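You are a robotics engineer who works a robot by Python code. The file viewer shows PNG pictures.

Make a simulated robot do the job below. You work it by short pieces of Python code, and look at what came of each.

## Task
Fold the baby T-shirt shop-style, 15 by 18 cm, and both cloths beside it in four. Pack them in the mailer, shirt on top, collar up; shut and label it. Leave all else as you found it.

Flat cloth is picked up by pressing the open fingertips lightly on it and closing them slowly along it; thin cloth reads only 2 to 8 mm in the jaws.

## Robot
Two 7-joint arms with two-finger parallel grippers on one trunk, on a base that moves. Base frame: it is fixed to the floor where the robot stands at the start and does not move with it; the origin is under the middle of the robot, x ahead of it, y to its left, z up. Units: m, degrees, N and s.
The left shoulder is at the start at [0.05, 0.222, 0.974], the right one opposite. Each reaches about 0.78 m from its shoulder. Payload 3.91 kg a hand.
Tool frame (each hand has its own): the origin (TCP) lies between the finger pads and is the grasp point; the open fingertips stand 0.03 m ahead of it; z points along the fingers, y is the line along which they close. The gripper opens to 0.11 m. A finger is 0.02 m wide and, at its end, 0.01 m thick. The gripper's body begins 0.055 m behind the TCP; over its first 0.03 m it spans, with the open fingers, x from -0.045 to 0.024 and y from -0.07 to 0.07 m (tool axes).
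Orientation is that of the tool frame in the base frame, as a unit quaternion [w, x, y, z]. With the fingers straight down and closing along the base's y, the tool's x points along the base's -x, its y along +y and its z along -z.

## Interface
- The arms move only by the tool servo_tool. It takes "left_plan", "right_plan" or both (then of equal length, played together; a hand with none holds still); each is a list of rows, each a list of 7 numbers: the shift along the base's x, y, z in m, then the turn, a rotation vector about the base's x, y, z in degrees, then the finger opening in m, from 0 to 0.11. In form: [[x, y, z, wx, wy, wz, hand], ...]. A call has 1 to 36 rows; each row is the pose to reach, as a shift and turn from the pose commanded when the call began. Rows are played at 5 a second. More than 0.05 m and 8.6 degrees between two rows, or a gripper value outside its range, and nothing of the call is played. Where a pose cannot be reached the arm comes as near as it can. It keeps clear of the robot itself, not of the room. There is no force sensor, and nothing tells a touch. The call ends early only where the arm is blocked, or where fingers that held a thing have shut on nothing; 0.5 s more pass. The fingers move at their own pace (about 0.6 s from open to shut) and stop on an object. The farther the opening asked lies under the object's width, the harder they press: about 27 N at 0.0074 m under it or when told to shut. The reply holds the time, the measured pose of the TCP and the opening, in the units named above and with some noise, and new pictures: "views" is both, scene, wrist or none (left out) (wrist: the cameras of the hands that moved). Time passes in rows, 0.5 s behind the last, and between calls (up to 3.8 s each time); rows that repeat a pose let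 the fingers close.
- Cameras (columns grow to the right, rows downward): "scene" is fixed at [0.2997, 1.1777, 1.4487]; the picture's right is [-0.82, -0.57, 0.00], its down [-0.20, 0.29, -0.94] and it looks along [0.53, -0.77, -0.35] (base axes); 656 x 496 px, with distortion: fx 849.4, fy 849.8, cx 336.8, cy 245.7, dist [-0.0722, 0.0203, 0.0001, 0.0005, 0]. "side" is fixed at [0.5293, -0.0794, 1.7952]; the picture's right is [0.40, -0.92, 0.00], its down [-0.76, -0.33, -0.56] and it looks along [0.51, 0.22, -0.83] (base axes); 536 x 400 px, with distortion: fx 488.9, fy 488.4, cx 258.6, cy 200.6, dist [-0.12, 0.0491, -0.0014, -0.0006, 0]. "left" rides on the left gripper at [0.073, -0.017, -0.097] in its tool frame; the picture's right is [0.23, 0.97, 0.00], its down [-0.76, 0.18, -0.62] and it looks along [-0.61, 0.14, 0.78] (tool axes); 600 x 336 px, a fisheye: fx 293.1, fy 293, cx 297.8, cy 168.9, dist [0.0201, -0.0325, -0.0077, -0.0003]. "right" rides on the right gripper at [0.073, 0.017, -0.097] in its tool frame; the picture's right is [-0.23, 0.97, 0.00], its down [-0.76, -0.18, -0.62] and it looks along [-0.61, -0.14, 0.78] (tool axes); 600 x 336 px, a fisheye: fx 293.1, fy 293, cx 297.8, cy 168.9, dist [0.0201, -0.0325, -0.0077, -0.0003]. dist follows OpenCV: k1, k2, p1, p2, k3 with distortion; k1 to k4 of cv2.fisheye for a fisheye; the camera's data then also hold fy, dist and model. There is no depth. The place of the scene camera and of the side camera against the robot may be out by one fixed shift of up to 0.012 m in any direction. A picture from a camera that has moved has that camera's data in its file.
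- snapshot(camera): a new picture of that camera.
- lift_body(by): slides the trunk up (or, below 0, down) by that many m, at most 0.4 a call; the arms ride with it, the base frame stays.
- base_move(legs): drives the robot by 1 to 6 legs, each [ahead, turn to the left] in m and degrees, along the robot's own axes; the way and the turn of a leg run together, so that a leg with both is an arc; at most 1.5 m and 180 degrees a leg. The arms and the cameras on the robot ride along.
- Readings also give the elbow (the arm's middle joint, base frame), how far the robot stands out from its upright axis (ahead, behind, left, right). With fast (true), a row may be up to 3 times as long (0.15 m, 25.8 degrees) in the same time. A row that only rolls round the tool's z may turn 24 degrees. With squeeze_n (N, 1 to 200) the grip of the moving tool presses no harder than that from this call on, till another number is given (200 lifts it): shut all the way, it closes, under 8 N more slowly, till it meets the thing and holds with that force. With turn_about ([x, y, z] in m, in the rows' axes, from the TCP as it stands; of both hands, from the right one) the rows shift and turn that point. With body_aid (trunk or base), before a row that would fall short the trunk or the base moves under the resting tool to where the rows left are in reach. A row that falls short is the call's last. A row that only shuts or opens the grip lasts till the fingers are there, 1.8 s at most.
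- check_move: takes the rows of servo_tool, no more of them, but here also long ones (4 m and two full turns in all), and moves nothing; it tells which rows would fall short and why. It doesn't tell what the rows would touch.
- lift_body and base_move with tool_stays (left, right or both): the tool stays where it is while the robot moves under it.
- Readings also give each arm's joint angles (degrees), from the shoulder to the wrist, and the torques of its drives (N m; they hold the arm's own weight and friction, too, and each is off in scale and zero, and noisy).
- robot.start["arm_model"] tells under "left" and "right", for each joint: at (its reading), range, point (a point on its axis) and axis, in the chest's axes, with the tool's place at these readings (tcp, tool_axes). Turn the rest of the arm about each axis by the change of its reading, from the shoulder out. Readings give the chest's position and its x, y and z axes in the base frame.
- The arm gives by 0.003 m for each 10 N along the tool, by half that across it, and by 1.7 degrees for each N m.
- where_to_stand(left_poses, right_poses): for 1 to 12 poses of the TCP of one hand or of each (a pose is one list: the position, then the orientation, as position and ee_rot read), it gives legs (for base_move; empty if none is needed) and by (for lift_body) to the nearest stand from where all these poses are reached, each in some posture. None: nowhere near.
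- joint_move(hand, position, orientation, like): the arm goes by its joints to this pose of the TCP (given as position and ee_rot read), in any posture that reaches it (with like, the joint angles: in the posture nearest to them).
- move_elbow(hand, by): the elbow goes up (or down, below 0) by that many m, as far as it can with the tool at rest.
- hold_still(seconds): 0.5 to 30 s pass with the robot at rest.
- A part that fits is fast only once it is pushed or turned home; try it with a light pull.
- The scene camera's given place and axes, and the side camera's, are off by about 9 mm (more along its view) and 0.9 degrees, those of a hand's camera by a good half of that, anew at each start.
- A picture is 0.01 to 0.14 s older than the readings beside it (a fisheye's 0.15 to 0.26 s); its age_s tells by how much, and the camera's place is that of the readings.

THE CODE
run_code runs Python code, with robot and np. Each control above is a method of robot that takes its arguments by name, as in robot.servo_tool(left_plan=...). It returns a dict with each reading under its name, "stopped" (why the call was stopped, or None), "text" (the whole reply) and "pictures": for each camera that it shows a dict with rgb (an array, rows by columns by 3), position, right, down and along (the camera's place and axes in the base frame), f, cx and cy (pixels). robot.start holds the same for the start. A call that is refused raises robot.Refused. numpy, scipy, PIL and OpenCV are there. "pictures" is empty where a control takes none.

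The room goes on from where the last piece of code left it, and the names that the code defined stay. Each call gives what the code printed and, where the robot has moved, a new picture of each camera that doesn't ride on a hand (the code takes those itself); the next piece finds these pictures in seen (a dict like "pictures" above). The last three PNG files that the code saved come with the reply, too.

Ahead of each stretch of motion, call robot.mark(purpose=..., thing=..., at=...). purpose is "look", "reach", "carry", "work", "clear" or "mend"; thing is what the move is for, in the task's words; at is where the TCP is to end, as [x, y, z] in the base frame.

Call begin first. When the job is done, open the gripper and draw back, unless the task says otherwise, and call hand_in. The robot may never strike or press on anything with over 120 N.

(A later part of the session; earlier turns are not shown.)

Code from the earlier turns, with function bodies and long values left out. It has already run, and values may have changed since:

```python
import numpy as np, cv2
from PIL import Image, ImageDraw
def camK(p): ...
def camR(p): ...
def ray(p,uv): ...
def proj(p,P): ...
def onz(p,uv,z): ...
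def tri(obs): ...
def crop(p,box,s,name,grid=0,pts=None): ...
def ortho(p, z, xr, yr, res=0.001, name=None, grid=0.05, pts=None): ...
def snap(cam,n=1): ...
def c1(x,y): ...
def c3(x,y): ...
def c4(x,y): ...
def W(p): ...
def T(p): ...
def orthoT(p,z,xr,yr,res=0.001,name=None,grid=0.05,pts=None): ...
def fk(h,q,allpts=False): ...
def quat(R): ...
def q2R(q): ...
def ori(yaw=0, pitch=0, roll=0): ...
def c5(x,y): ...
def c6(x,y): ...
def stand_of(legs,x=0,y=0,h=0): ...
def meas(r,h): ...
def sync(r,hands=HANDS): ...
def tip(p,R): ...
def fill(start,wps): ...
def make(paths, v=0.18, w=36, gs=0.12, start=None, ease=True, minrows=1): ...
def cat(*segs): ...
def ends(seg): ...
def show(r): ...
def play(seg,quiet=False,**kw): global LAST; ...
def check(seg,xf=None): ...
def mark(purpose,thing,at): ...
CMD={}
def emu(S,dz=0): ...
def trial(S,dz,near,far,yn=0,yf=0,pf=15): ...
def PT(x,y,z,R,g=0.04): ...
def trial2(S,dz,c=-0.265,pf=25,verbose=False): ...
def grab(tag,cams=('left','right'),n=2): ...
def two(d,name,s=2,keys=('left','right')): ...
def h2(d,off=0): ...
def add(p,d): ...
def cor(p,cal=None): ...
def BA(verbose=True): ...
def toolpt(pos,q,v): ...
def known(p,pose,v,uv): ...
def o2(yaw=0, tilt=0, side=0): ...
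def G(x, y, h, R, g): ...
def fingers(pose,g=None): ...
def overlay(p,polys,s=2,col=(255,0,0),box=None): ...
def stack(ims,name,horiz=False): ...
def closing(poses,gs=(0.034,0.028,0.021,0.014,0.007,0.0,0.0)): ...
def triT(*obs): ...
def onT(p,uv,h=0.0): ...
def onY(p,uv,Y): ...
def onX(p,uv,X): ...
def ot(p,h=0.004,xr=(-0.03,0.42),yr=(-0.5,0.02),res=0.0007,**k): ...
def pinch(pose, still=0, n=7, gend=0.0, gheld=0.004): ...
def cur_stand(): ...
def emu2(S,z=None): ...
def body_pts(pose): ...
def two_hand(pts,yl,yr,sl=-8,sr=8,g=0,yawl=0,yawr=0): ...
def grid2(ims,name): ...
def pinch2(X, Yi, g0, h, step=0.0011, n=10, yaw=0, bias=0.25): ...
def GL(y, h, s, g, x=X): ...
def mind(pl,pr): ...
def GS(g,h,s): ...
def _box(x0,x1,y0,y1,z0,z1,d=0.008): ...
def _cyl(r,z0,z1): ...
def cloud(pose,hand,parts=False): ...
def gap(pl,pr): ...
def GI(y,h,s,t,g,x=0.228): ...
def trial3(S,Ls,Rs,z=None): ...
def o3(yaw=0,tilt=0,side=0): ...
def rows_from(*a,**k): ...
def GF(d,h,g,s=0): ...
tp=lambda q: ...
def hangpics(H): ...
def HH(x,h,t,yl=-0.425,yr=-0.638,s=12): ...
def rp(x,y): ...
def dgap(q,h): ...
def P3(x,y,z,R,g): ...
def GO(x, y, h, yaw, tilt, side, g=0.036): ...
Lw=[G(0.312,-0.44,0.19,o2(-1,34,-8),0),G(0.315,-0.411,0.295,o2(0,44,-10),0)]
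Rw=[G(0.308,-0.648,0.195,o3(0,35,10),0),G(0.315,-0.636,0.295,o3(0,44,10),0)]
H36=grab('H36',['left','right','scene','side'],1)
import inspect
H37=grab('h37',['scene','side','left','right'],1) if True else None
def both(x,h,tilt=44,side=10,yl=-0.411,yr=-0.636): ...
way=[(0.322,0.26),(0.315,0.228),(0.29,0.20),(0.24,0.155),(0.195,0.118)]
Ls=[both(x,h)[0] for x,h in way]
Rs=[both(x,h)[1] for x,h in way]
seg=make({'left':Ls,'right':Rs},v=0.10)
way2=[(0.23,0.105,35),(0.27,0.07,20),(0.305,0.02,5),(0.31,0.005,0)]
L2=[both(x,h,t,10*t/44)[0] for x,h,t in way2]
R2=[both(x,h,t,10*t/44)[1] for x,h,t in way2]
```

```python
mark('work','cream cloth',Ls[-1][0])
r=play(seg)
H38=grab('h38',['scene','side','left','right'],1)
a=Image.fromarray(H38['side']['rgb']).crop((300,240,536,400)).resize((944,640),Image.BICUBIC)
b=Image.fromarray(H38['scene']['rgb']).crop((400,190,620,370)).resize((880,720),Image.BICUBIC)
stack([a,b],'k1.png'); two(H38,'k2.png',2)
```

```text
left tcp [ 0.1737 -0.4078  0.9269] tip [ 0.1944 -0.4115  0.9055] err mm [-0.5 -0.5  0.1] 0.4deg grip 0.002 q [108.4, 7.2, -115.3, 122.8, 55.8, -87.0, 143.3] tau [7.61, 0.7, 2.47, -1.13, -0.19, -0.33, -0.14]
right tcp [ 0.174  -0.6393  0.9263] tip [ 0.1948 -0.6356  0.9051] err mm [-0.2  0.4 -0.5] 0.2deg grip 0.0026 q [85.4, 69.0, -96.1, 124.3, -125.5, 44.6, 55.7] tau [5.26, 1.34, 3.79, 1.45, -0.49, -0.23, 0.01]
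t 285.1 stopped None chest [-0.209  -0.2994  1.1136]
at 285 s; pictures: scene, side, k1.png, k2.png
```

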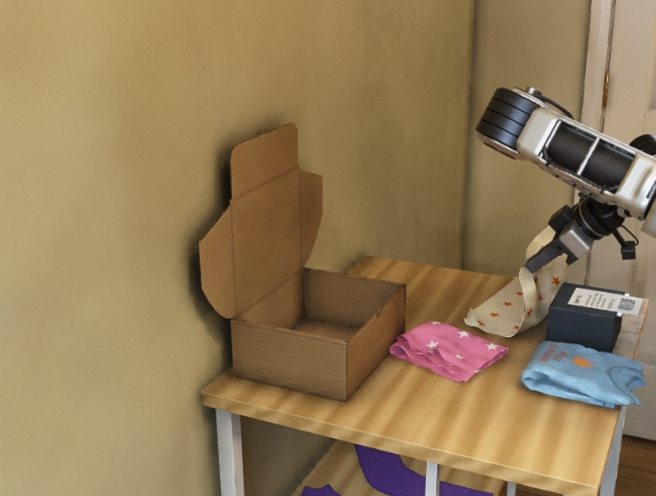

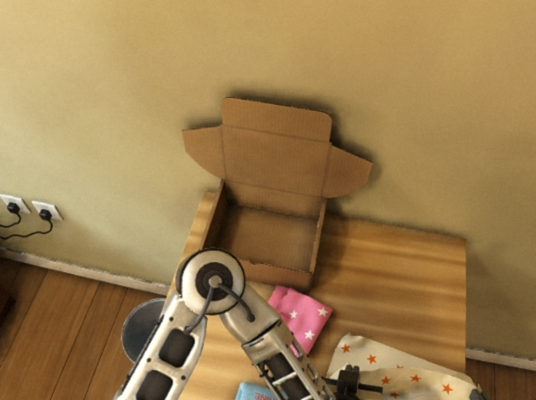

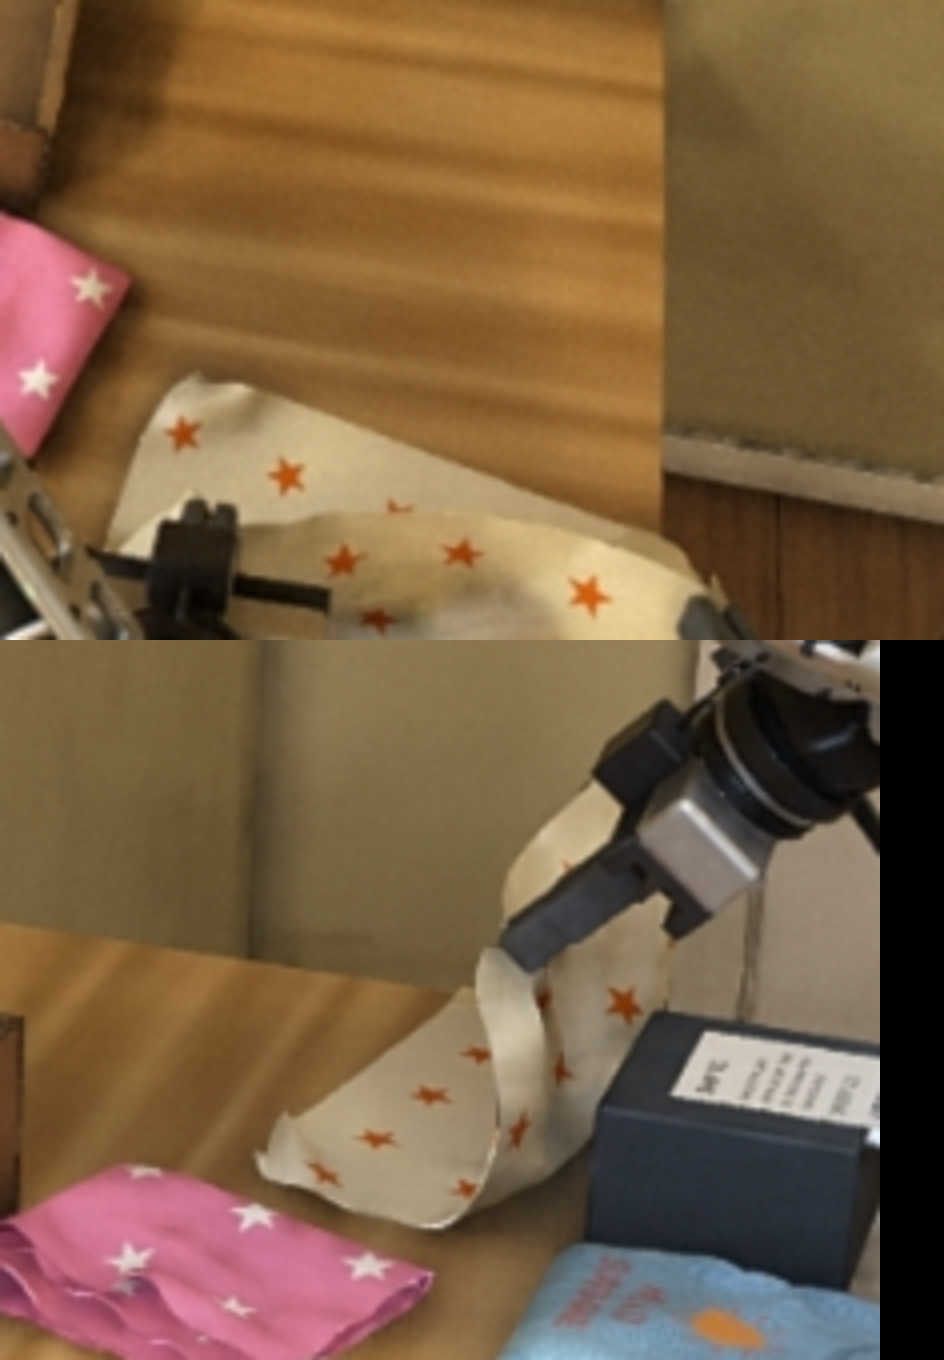

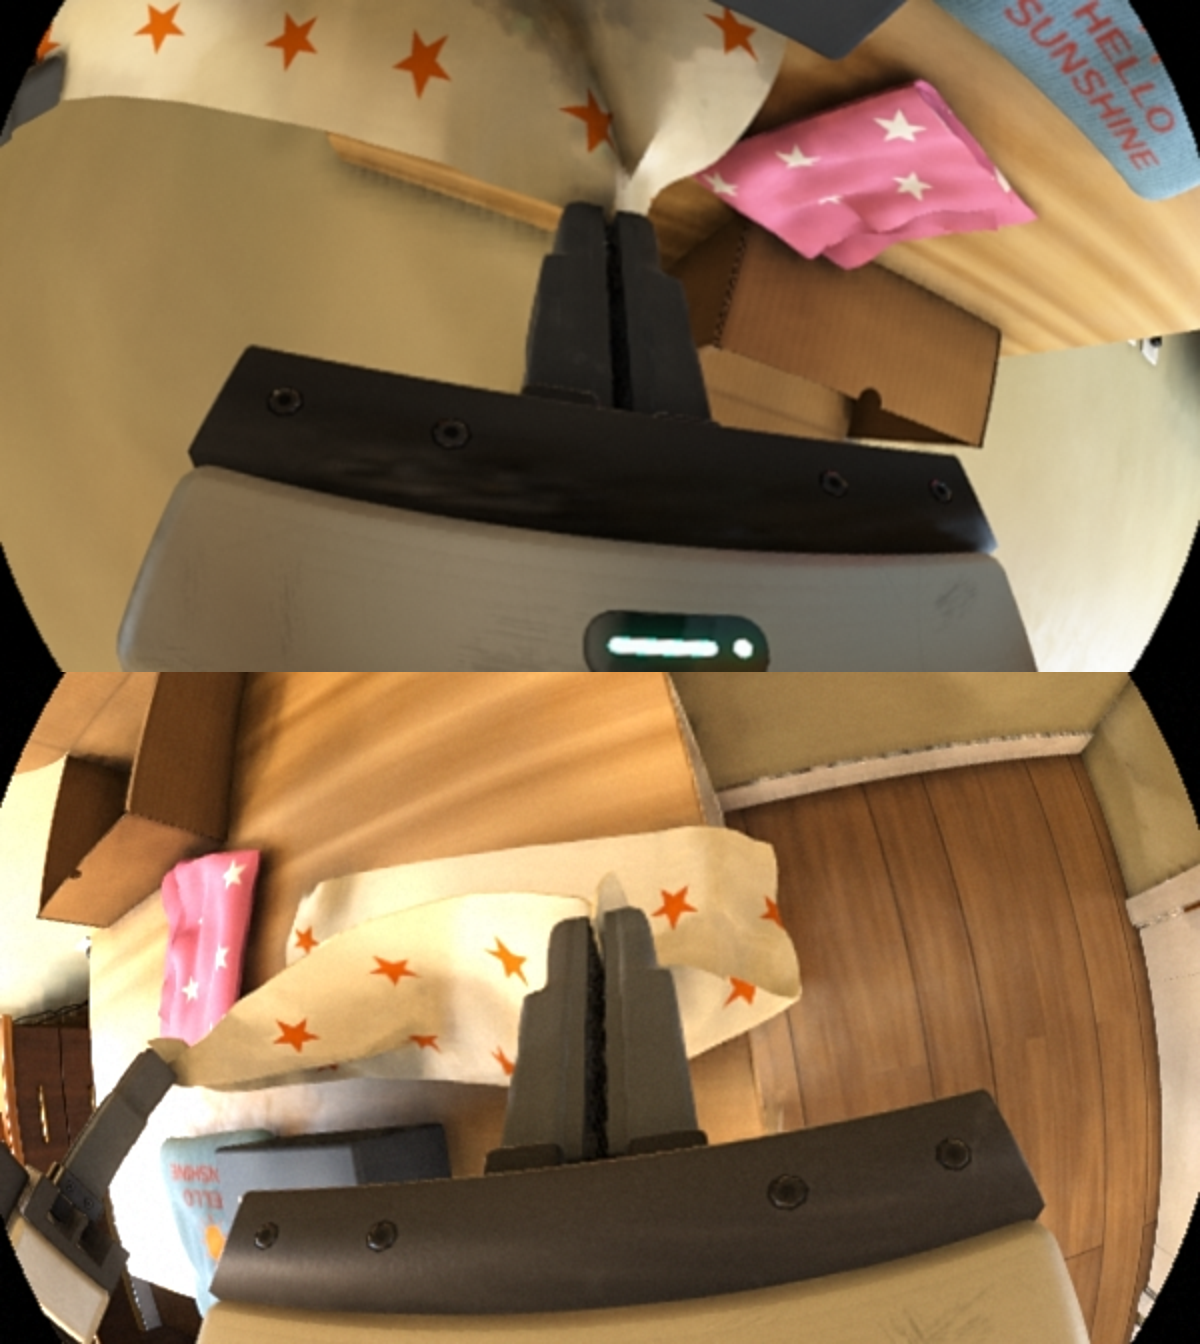

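```python
s=H38['side']; rr=H38['right']; sc=H38['scene']
for uv in [(195,375),(245,385),(420,455),(660,535),(685,548),(150,420),(110,535)]:
    print(uv,onT(s,(300+uv[0]/4,240+uv[1]/4),0.004))
for uv in [(320,883),(500,855),(690,828),(772,845),(780,935),(800,995),(295,915)]:
    print('R',uv,onT(rr,(uv[0]/2,(uv[1]-672)/2),0.004))
print(triT((s,(300+195/4,240+375/4)),(sc,(400+285/4,190+(1113-640)/4))))
print(triT((s,(300+195/4,240+375/4)),(rr,(320/2,(883-672)/2))))
ims=[ot(p,0.004,(0.10,0.40),(-0.74,-0.30),0.0005,grid=0.02) for p in (s,rr)]
stack(ims,'k1.png')
```

```text
(195, 375) [ 0.3054 -0.4102  0.783 ]
(245, 385) [ 0.3053 -0.4372  0.783 ]
(420, 455) [ 0.2859 -0.5325  0.783 ]
(660, 535) [ 0.2678 -0.6595  0.783 ]
(685, 548) [ 0.2635 -0.6726  0.783 ]
(150, 420) [ 0.2759 -0.3901  0.783 ]
(110, 535) [ 0.2114 -0.3788  0.783 ]
R (320, 883) [ 0.3069 -0.4204  0.783 ]
R (500, 855) [ 0.2821 -0.5521  0.783 ]
R (690, 828) [ 0.2677 -0.6518  0.783 ]
R (772, 845) [ 0.2501 -0.6875  0.783 ]
R (780, 935) [ 0.2082 -0.6816  0.783 ]
R (800, 995) [ 0.1802 -0.685   0.783 ]
R (295, 915) [ 0.2925 -0.3949  0.783 ]
(array([ 0.2941, -0.4078,  0.8082]), array([1.8, 1.8]))
(array([ 0.3104, -0.4114,  0.7735]), array([1.4, 1.4]))
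at 285 s; pictures: k1.png
```

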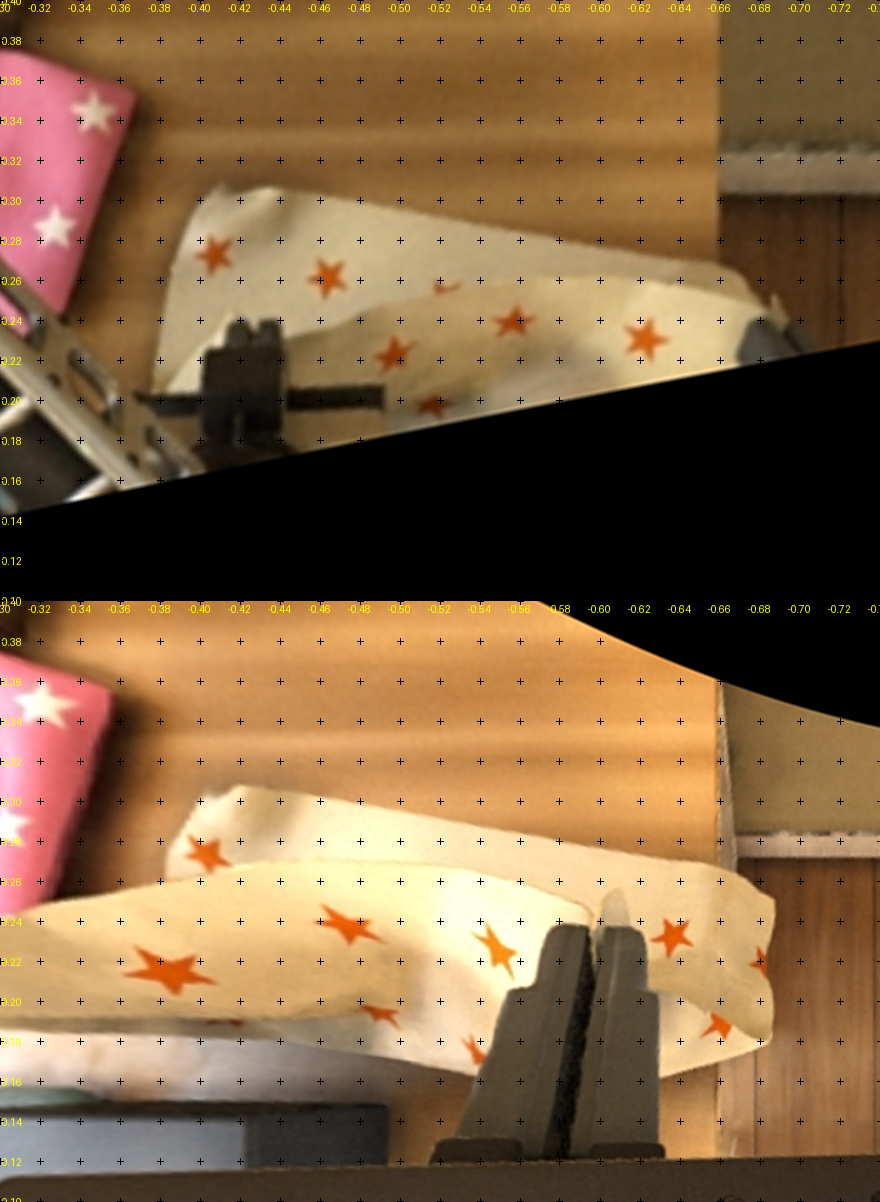

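```python
Ls=[G(0.232,-0.418,0.088,o2(-3,34,-8),0),G(0.272,-0.427,0.048,o2(-7,18,-4),0),G(0.294,-0.431,0.026,o2(-9,8,-2),0)]
Rs=[G(0.208,-0.642,0.082,o3(-3,34,8),0),G(0.232,-0.649,0.046,o3(-7,18,4),0),G(0.249,-0.653,0.026,o3(-9,8,2),0)]
seg=make({'left':Ls,'right':Rs},v=0.09,w=25)
t=check(seg)['text']; print(len(seg['left']),t,[gap(a,b) for a,b in zip(Ls,Rs)],[dgap(q,'left') for q in Ls])
if t.startswith('every'):
    mark('work','cream cloth',Ls[-1][0])
    r=play(seg)
    H39=grab('h39',['scene','side','left','right'],1)
    a=Image.fromarray(H39['side']['rgb']).crop((300,240,536,400)).resize((944,640),Image.BICUBIC)
    b=Image.fromarray(H39['scene']['rgb']).crop((400,190,620,370)).resize((880,720),Image.BICUBIC)
    stack([a,b],'k1.png'); two(H39,'k2.png',2)
    ims=[ot(H39[c],0.006,(0.10,0.36),(-0.74,-0.32),0.0005,grid=0.02) for c in ('side','left','right')]
    stack(ims,'k3.png')
```

```text
10 every row is in reach [(0.1326, 'rail', 'rail'), (0.126, 'rail', 'rail'), (0.1221, 'rail', 'rail')] [0.065, 0.06, 0.068]
left tcp [ 0.2888 -0.4298  0.8364] tip [ 0.2928 -0.4315  0.8067] err mm [-1.2 -0.5 -0. ] 0.1deg grip 0.002 q [93.5, 11.6, -112.9, 76.8, 91.1, -65.0, 75.0] tau [10.93, -0.84, 2.82, -0.79, 0.05, 0.13, -0.08]
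right tcp [ 0.2451 -0.6536  0.836 ] tip [ 0.2494 -0.6534  0.8063] err mm [ 0.4 -0.2 -0.4] 0.3deg grip 0.0024 q [86.2, 36.8, -101.1, 79.9, -94.1, 68.6, 35.8] tau [8.22, 0.72, 3.52, 0.7, -0.19, 0.04, -0.08]
t 288.0 stopped None chest [-0.2092 -0.2993  1.1129]
at 288 s; pictures: scene, side, k1.png, k2.png, k3.png
```

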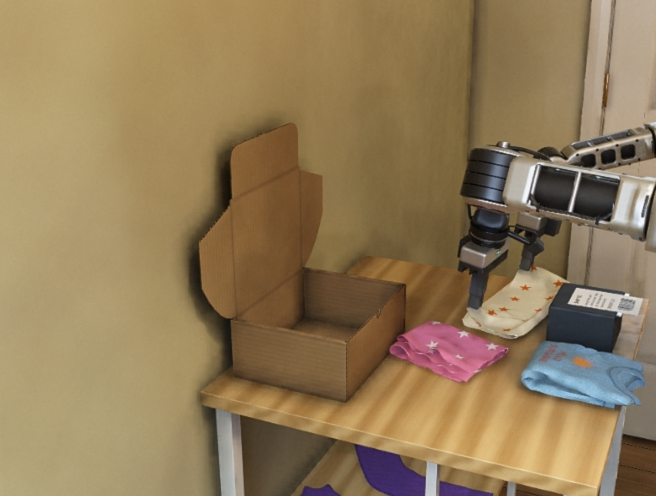

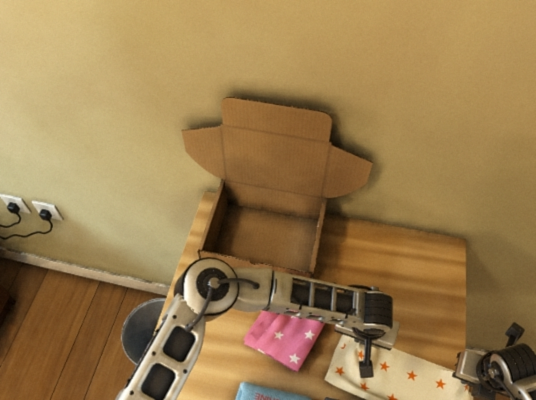

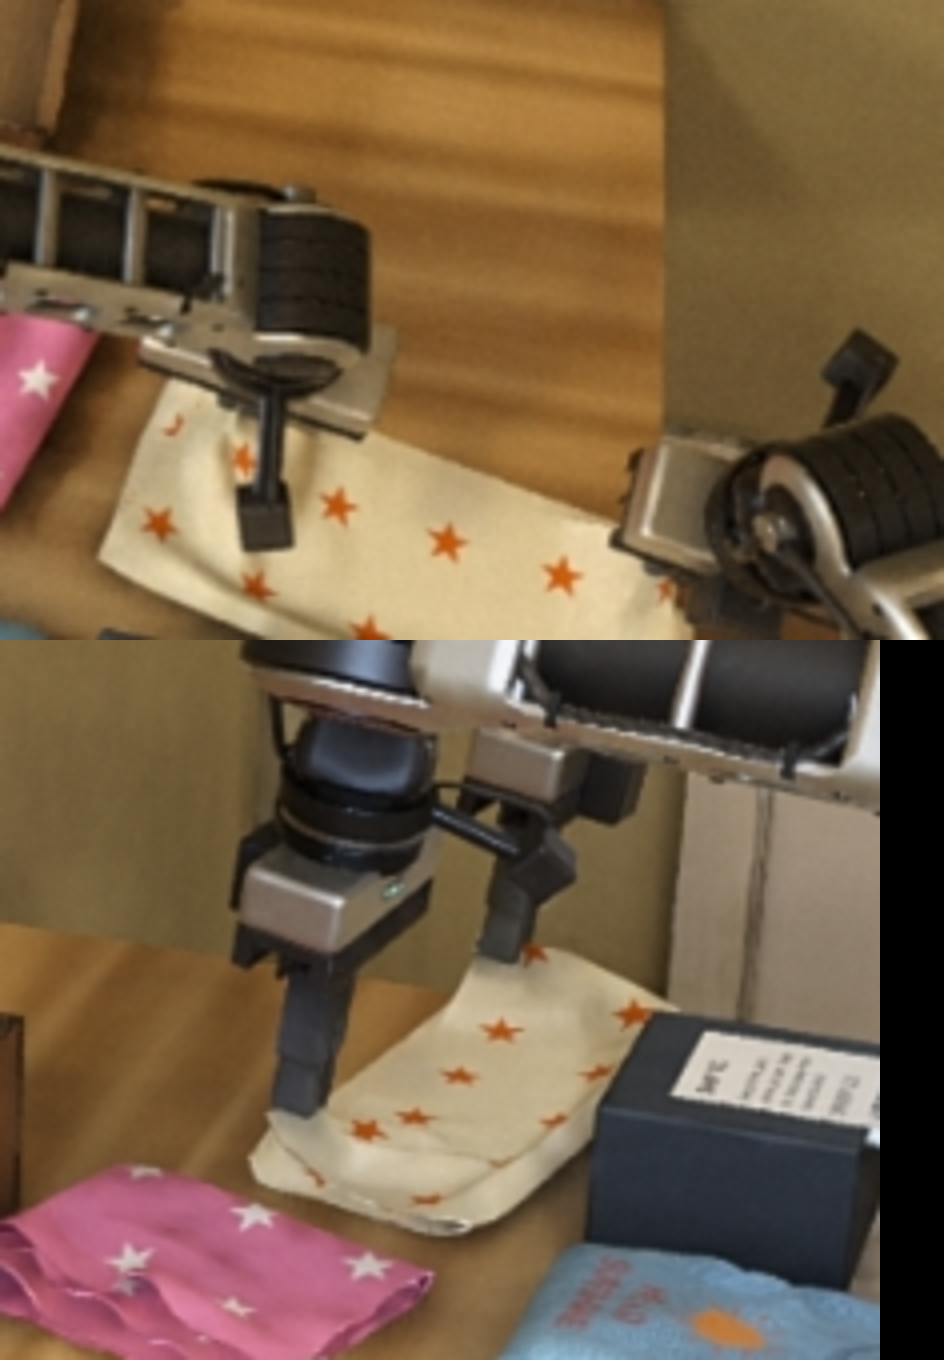

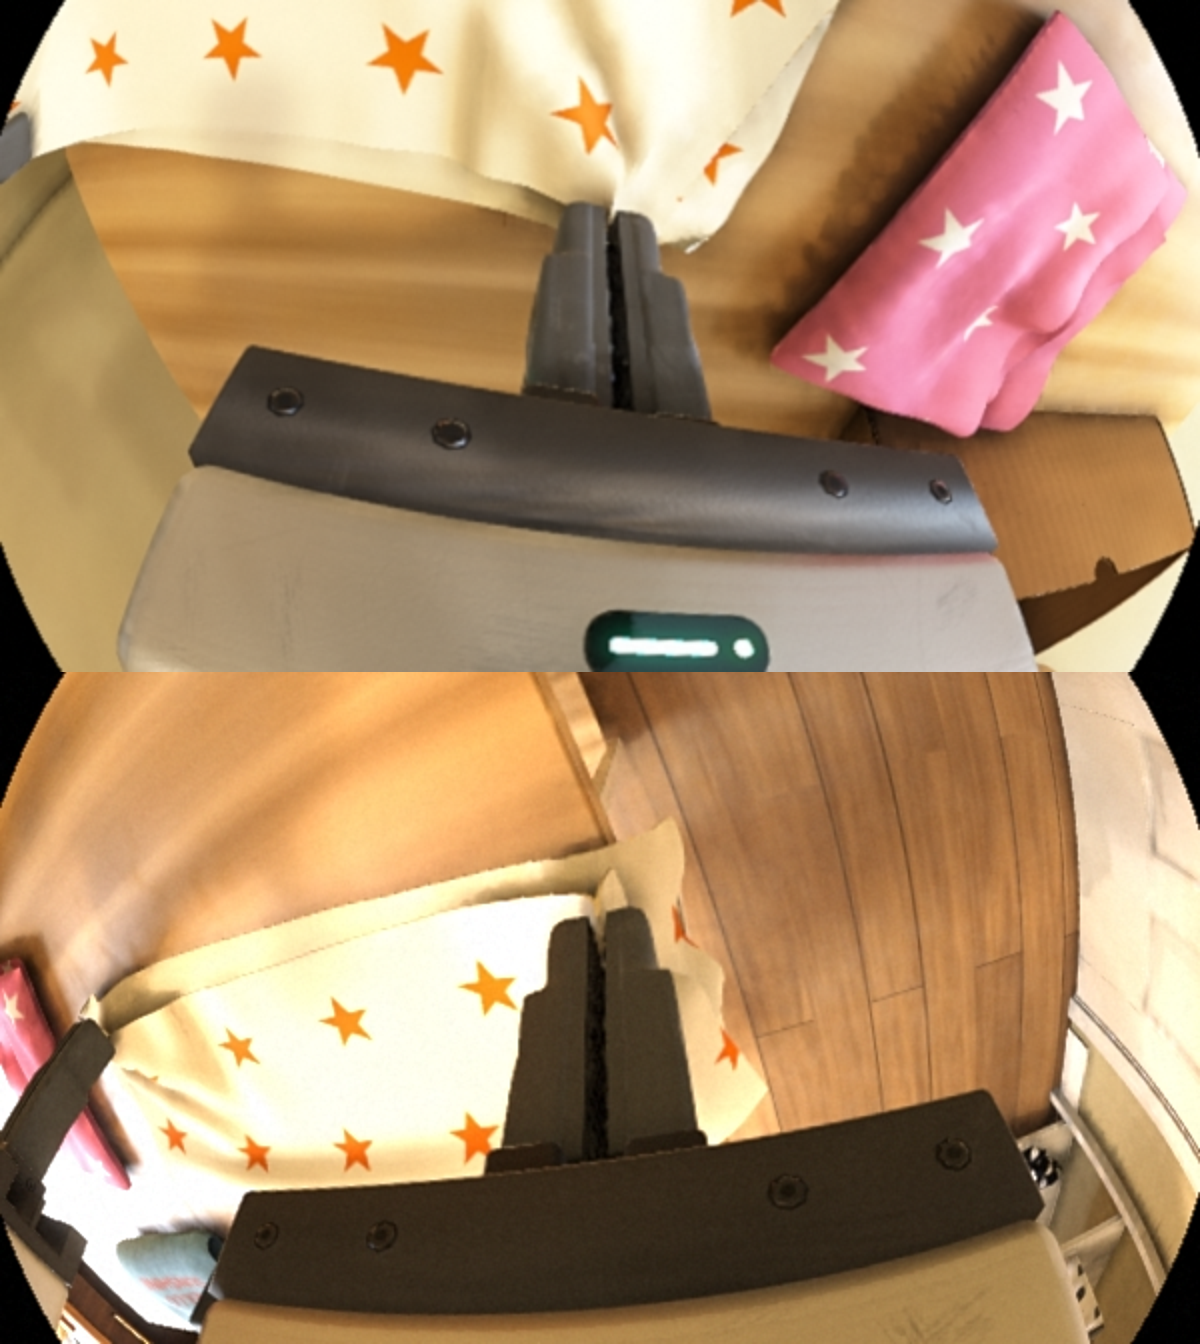

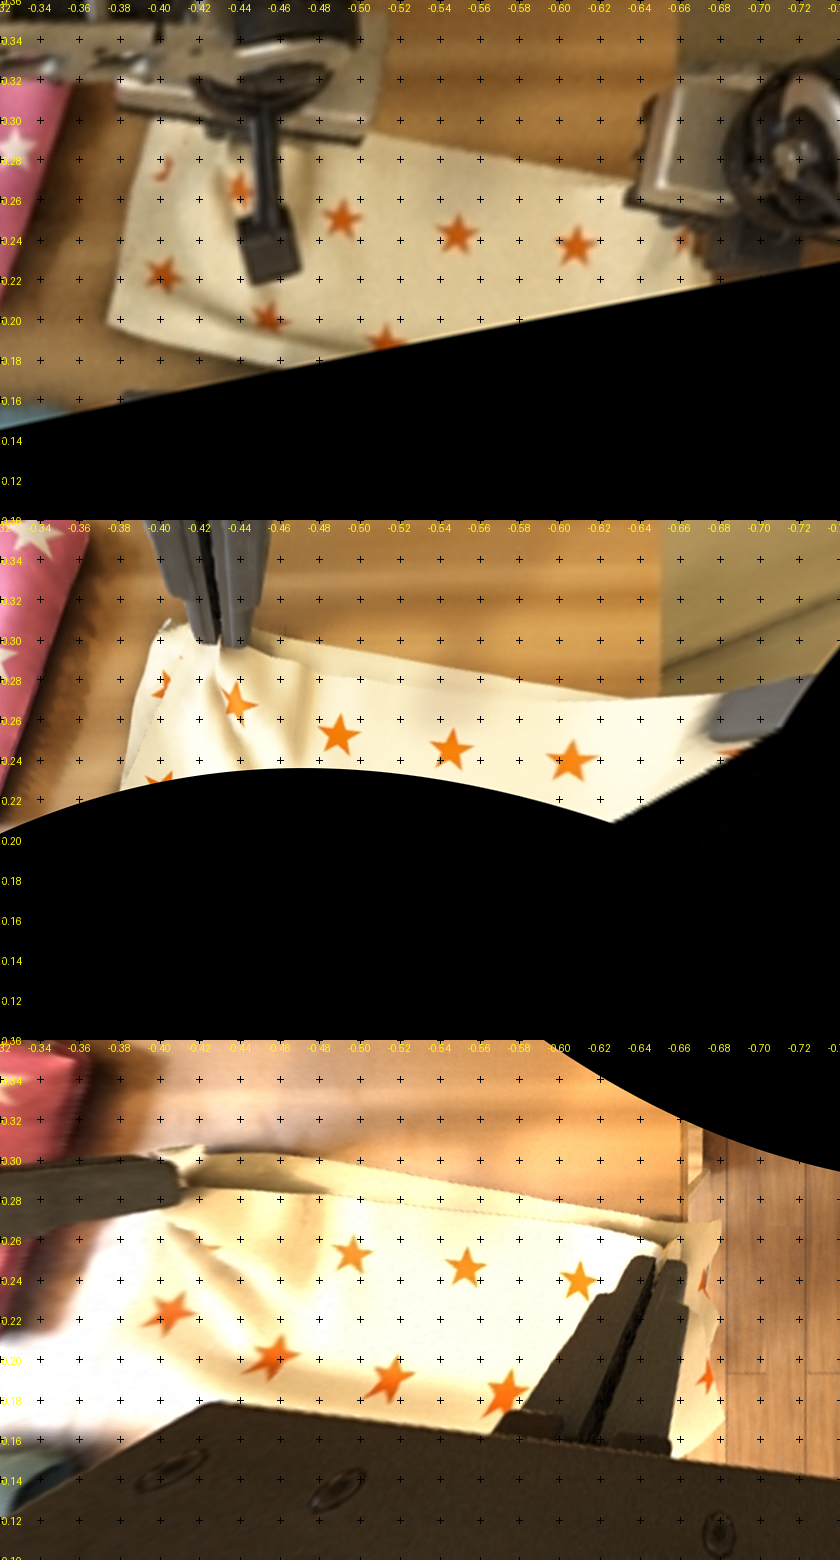

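```python
def release(pose,still=-1,g1=0.036,n=5):
    p,R,g=pose
    return [(p-R[:,1]*still*(gg-0.004)/2,R,float(gg)) for gg in np.linspace(0.010,g1,n)]
Ld=G(0.306,-0.433,0.0048,o2(-9,0,0),0); Rd=G(0.253,-0.654,0.0042,o3(-9,0,0),0)
seg=make({'left':[G(0.304,-0.4325,0.013,o2(-9,3,0),0),Ld],'right':[G(0.252,-0.654,0.013,o3(-9,3,0),0),Rd]},v=0.05,w=25)
Lr=release(Ld,g1=0.038); Rr_=release(Rd,g1=0.04)
seg['left']+= Lr; seg['right']+=Rr_
up=lambda q,dz,d=(0,0):(q[0]+np.array([d[0],d[1],dz]),q[1],q[2])
seg['left']+=[up(Lr[-1],0.006),up(Lr[-1],0.025),up(Lr[-1],0.05)]
seg['right']+=[up(Rr_[-1],0.006),up(Rr_[-1],0.025,(0,-0.003)),up(Rr_[-1],0.05,(0,-0.012))]
t=check(seg)['text']; print(len(seg['left']),t,tp(Lr[-1]),tp(Rr_[-1]))
if t.startswith('every'):
    mark('work','cream cloth',Ld[0])
    r=play(seg)
    H40=grab('h40',['scene','side','left','right'],1)
    a=Image.fromarray(H40['side']['rgb']).crop((300,240,536,400)).resize((944,640),Image.BICUBIC)
    b=Image.fromarray(H40['scene']['rgb']).crop((400,190,620,370)).resize((880,720),Image.BICUBIC)
    stack([a,b],'k1.png'); two(H40,'k2.png',2)
    ims=[ot(H40[c],0.006,(0.10,0.36),(-0.74,-0.32),0.0005,grid=0.02) for c in ('side','left','right')]
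    stack(ims,'k3.png')
```

```text
12 every row is in reach [ 0.3087 -0.4162  0.7838] [ 0.2502 -0.6718  0.7832]
left tcp [ 0.3088 -0.4163  0.8635] tip [ 0.3087 -0.4164  0.8335] err mm [ 0.1 -0.1 -0.3] 0.2deg grip 0.0382 q [93.9, 11.0, -109.2, 66.2, 101.3, -74.8, 62.1] tau [11.05, -0.72, 2.79, -1.21, 0.27, -0.11, -0.12]
right tcp [ 0.2504 -0.6832  0.8633] tip [ 0.2503 -0.6832  0.8333] err mm [0.2 0.6 0.1] 0.1deg grip 0.0401 q [88.6, 32.8, -99.5, 67.4, -87.0, 80.2, 25.4] tau [9.25, 0.45, 3.06, 0.41, -0.19, 0.13, -0.09]
t 290.9 stopped None chest [-0.2089 -0.2994  1.1118]
at 291 s; pictures: scene, side, k1.png, k2.png, k3.png
```

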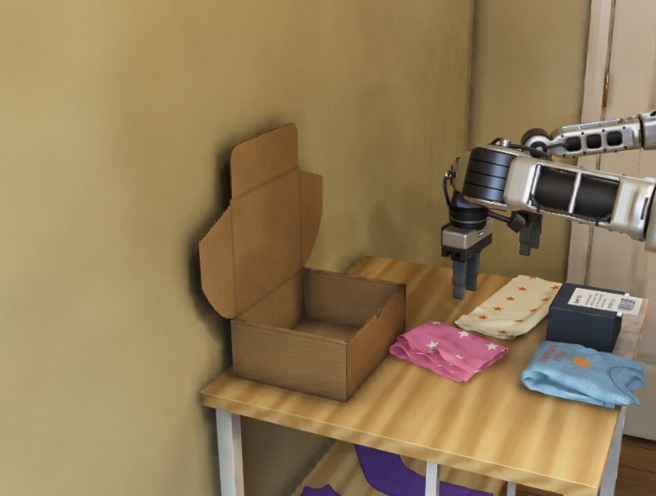

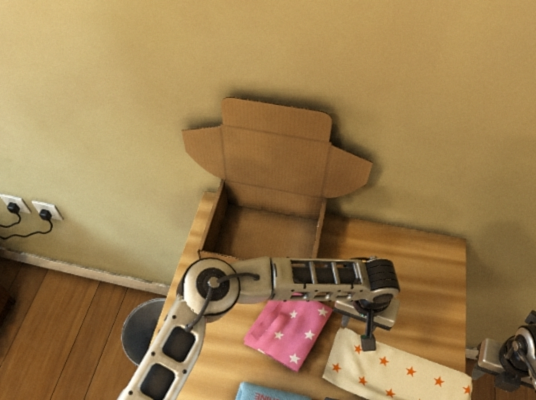

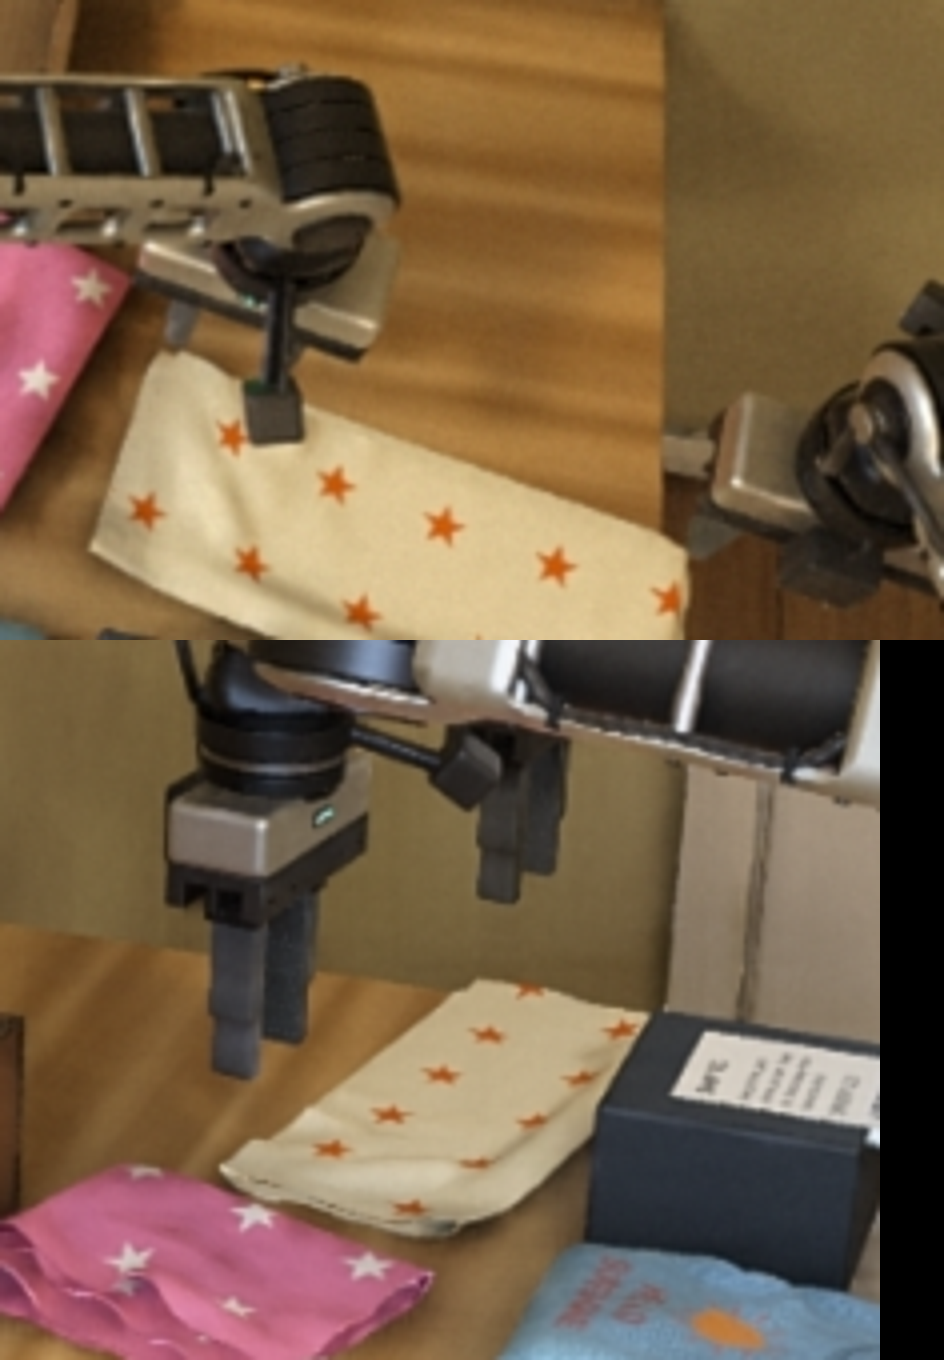

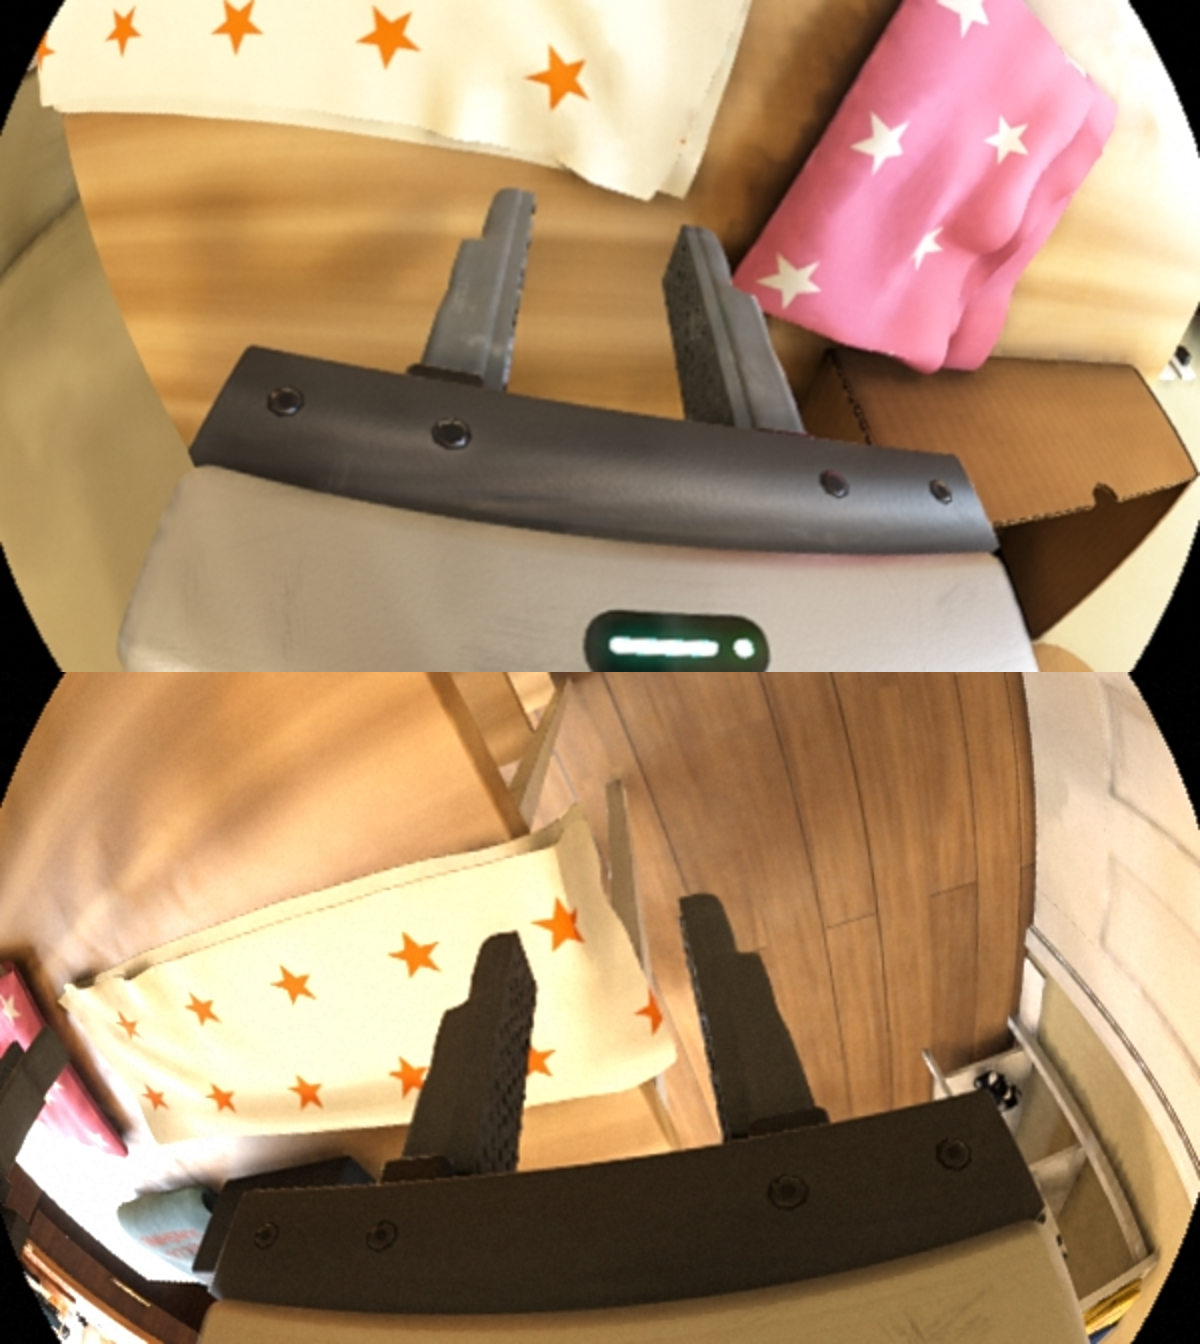

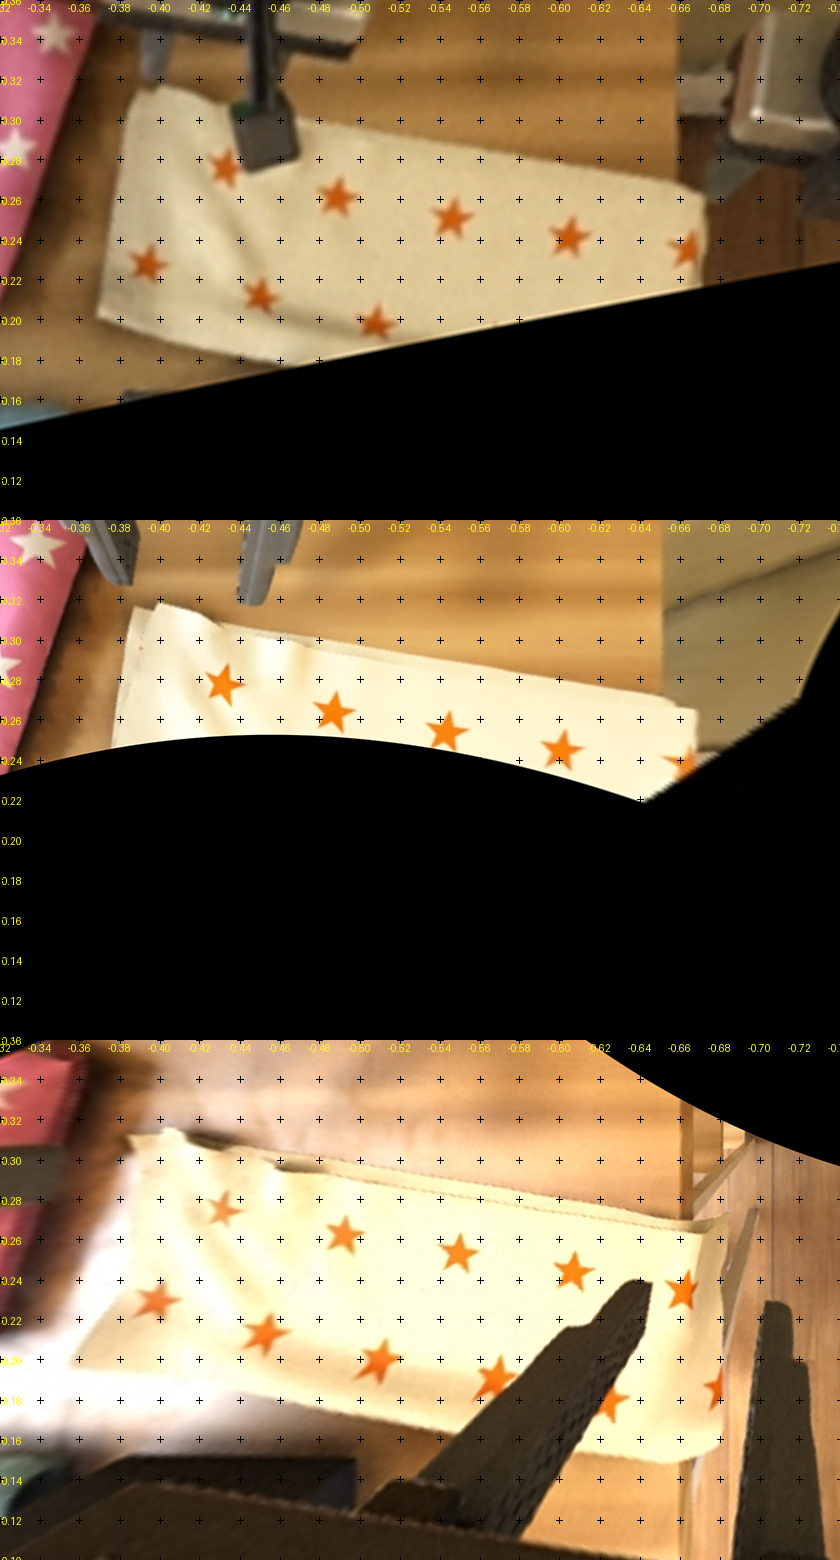

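```python
ims=[ot(H40['side'],0.012,(0.15,0.42),(-0.42,-0.14),0.0004,grid=0.02)]
stack(ims,'k1.png')
crop(H40['scene'],(370,300,530,400),7,'k2.png')
crop(H40['right'],(230,40,380,250),5,'k3.png')
pre=P3(0.198,-0.72,0.768,o3(-9,10,78),0.07)
mid=P3(0.225,-0.725,0.825,o3(-9,5,35),0.06)
print(check({'right':[mid,pre,P3(0.205,-0.666,0.768,o3(-9,10,80),0.07)]})['text'])
print(check({'right':[mid,pre,P3(0.205,-0.666,0.768,o3(-9,10,90),0.07)]})['text'])
```

```text
right hand would fall short: row 2, 3 (row 2: the arm is stretched; short by 0.022 m and 12.0 degrees; another posture of the arm reaches the last pose; with body_aid the robot looks for a place from which the rows are in reach)
right hand would fall short: row 2, 3 (row 2: the arm is stretched; short by 0.022 m and 12.0 degrees; the last pose is in reach with the trunk moved by -0.15 m; with body_aid the robot looks for a place from which the rows are in reach)
at 291 s; pictures: scene, side, k1.png, k2.png, k3.png
```

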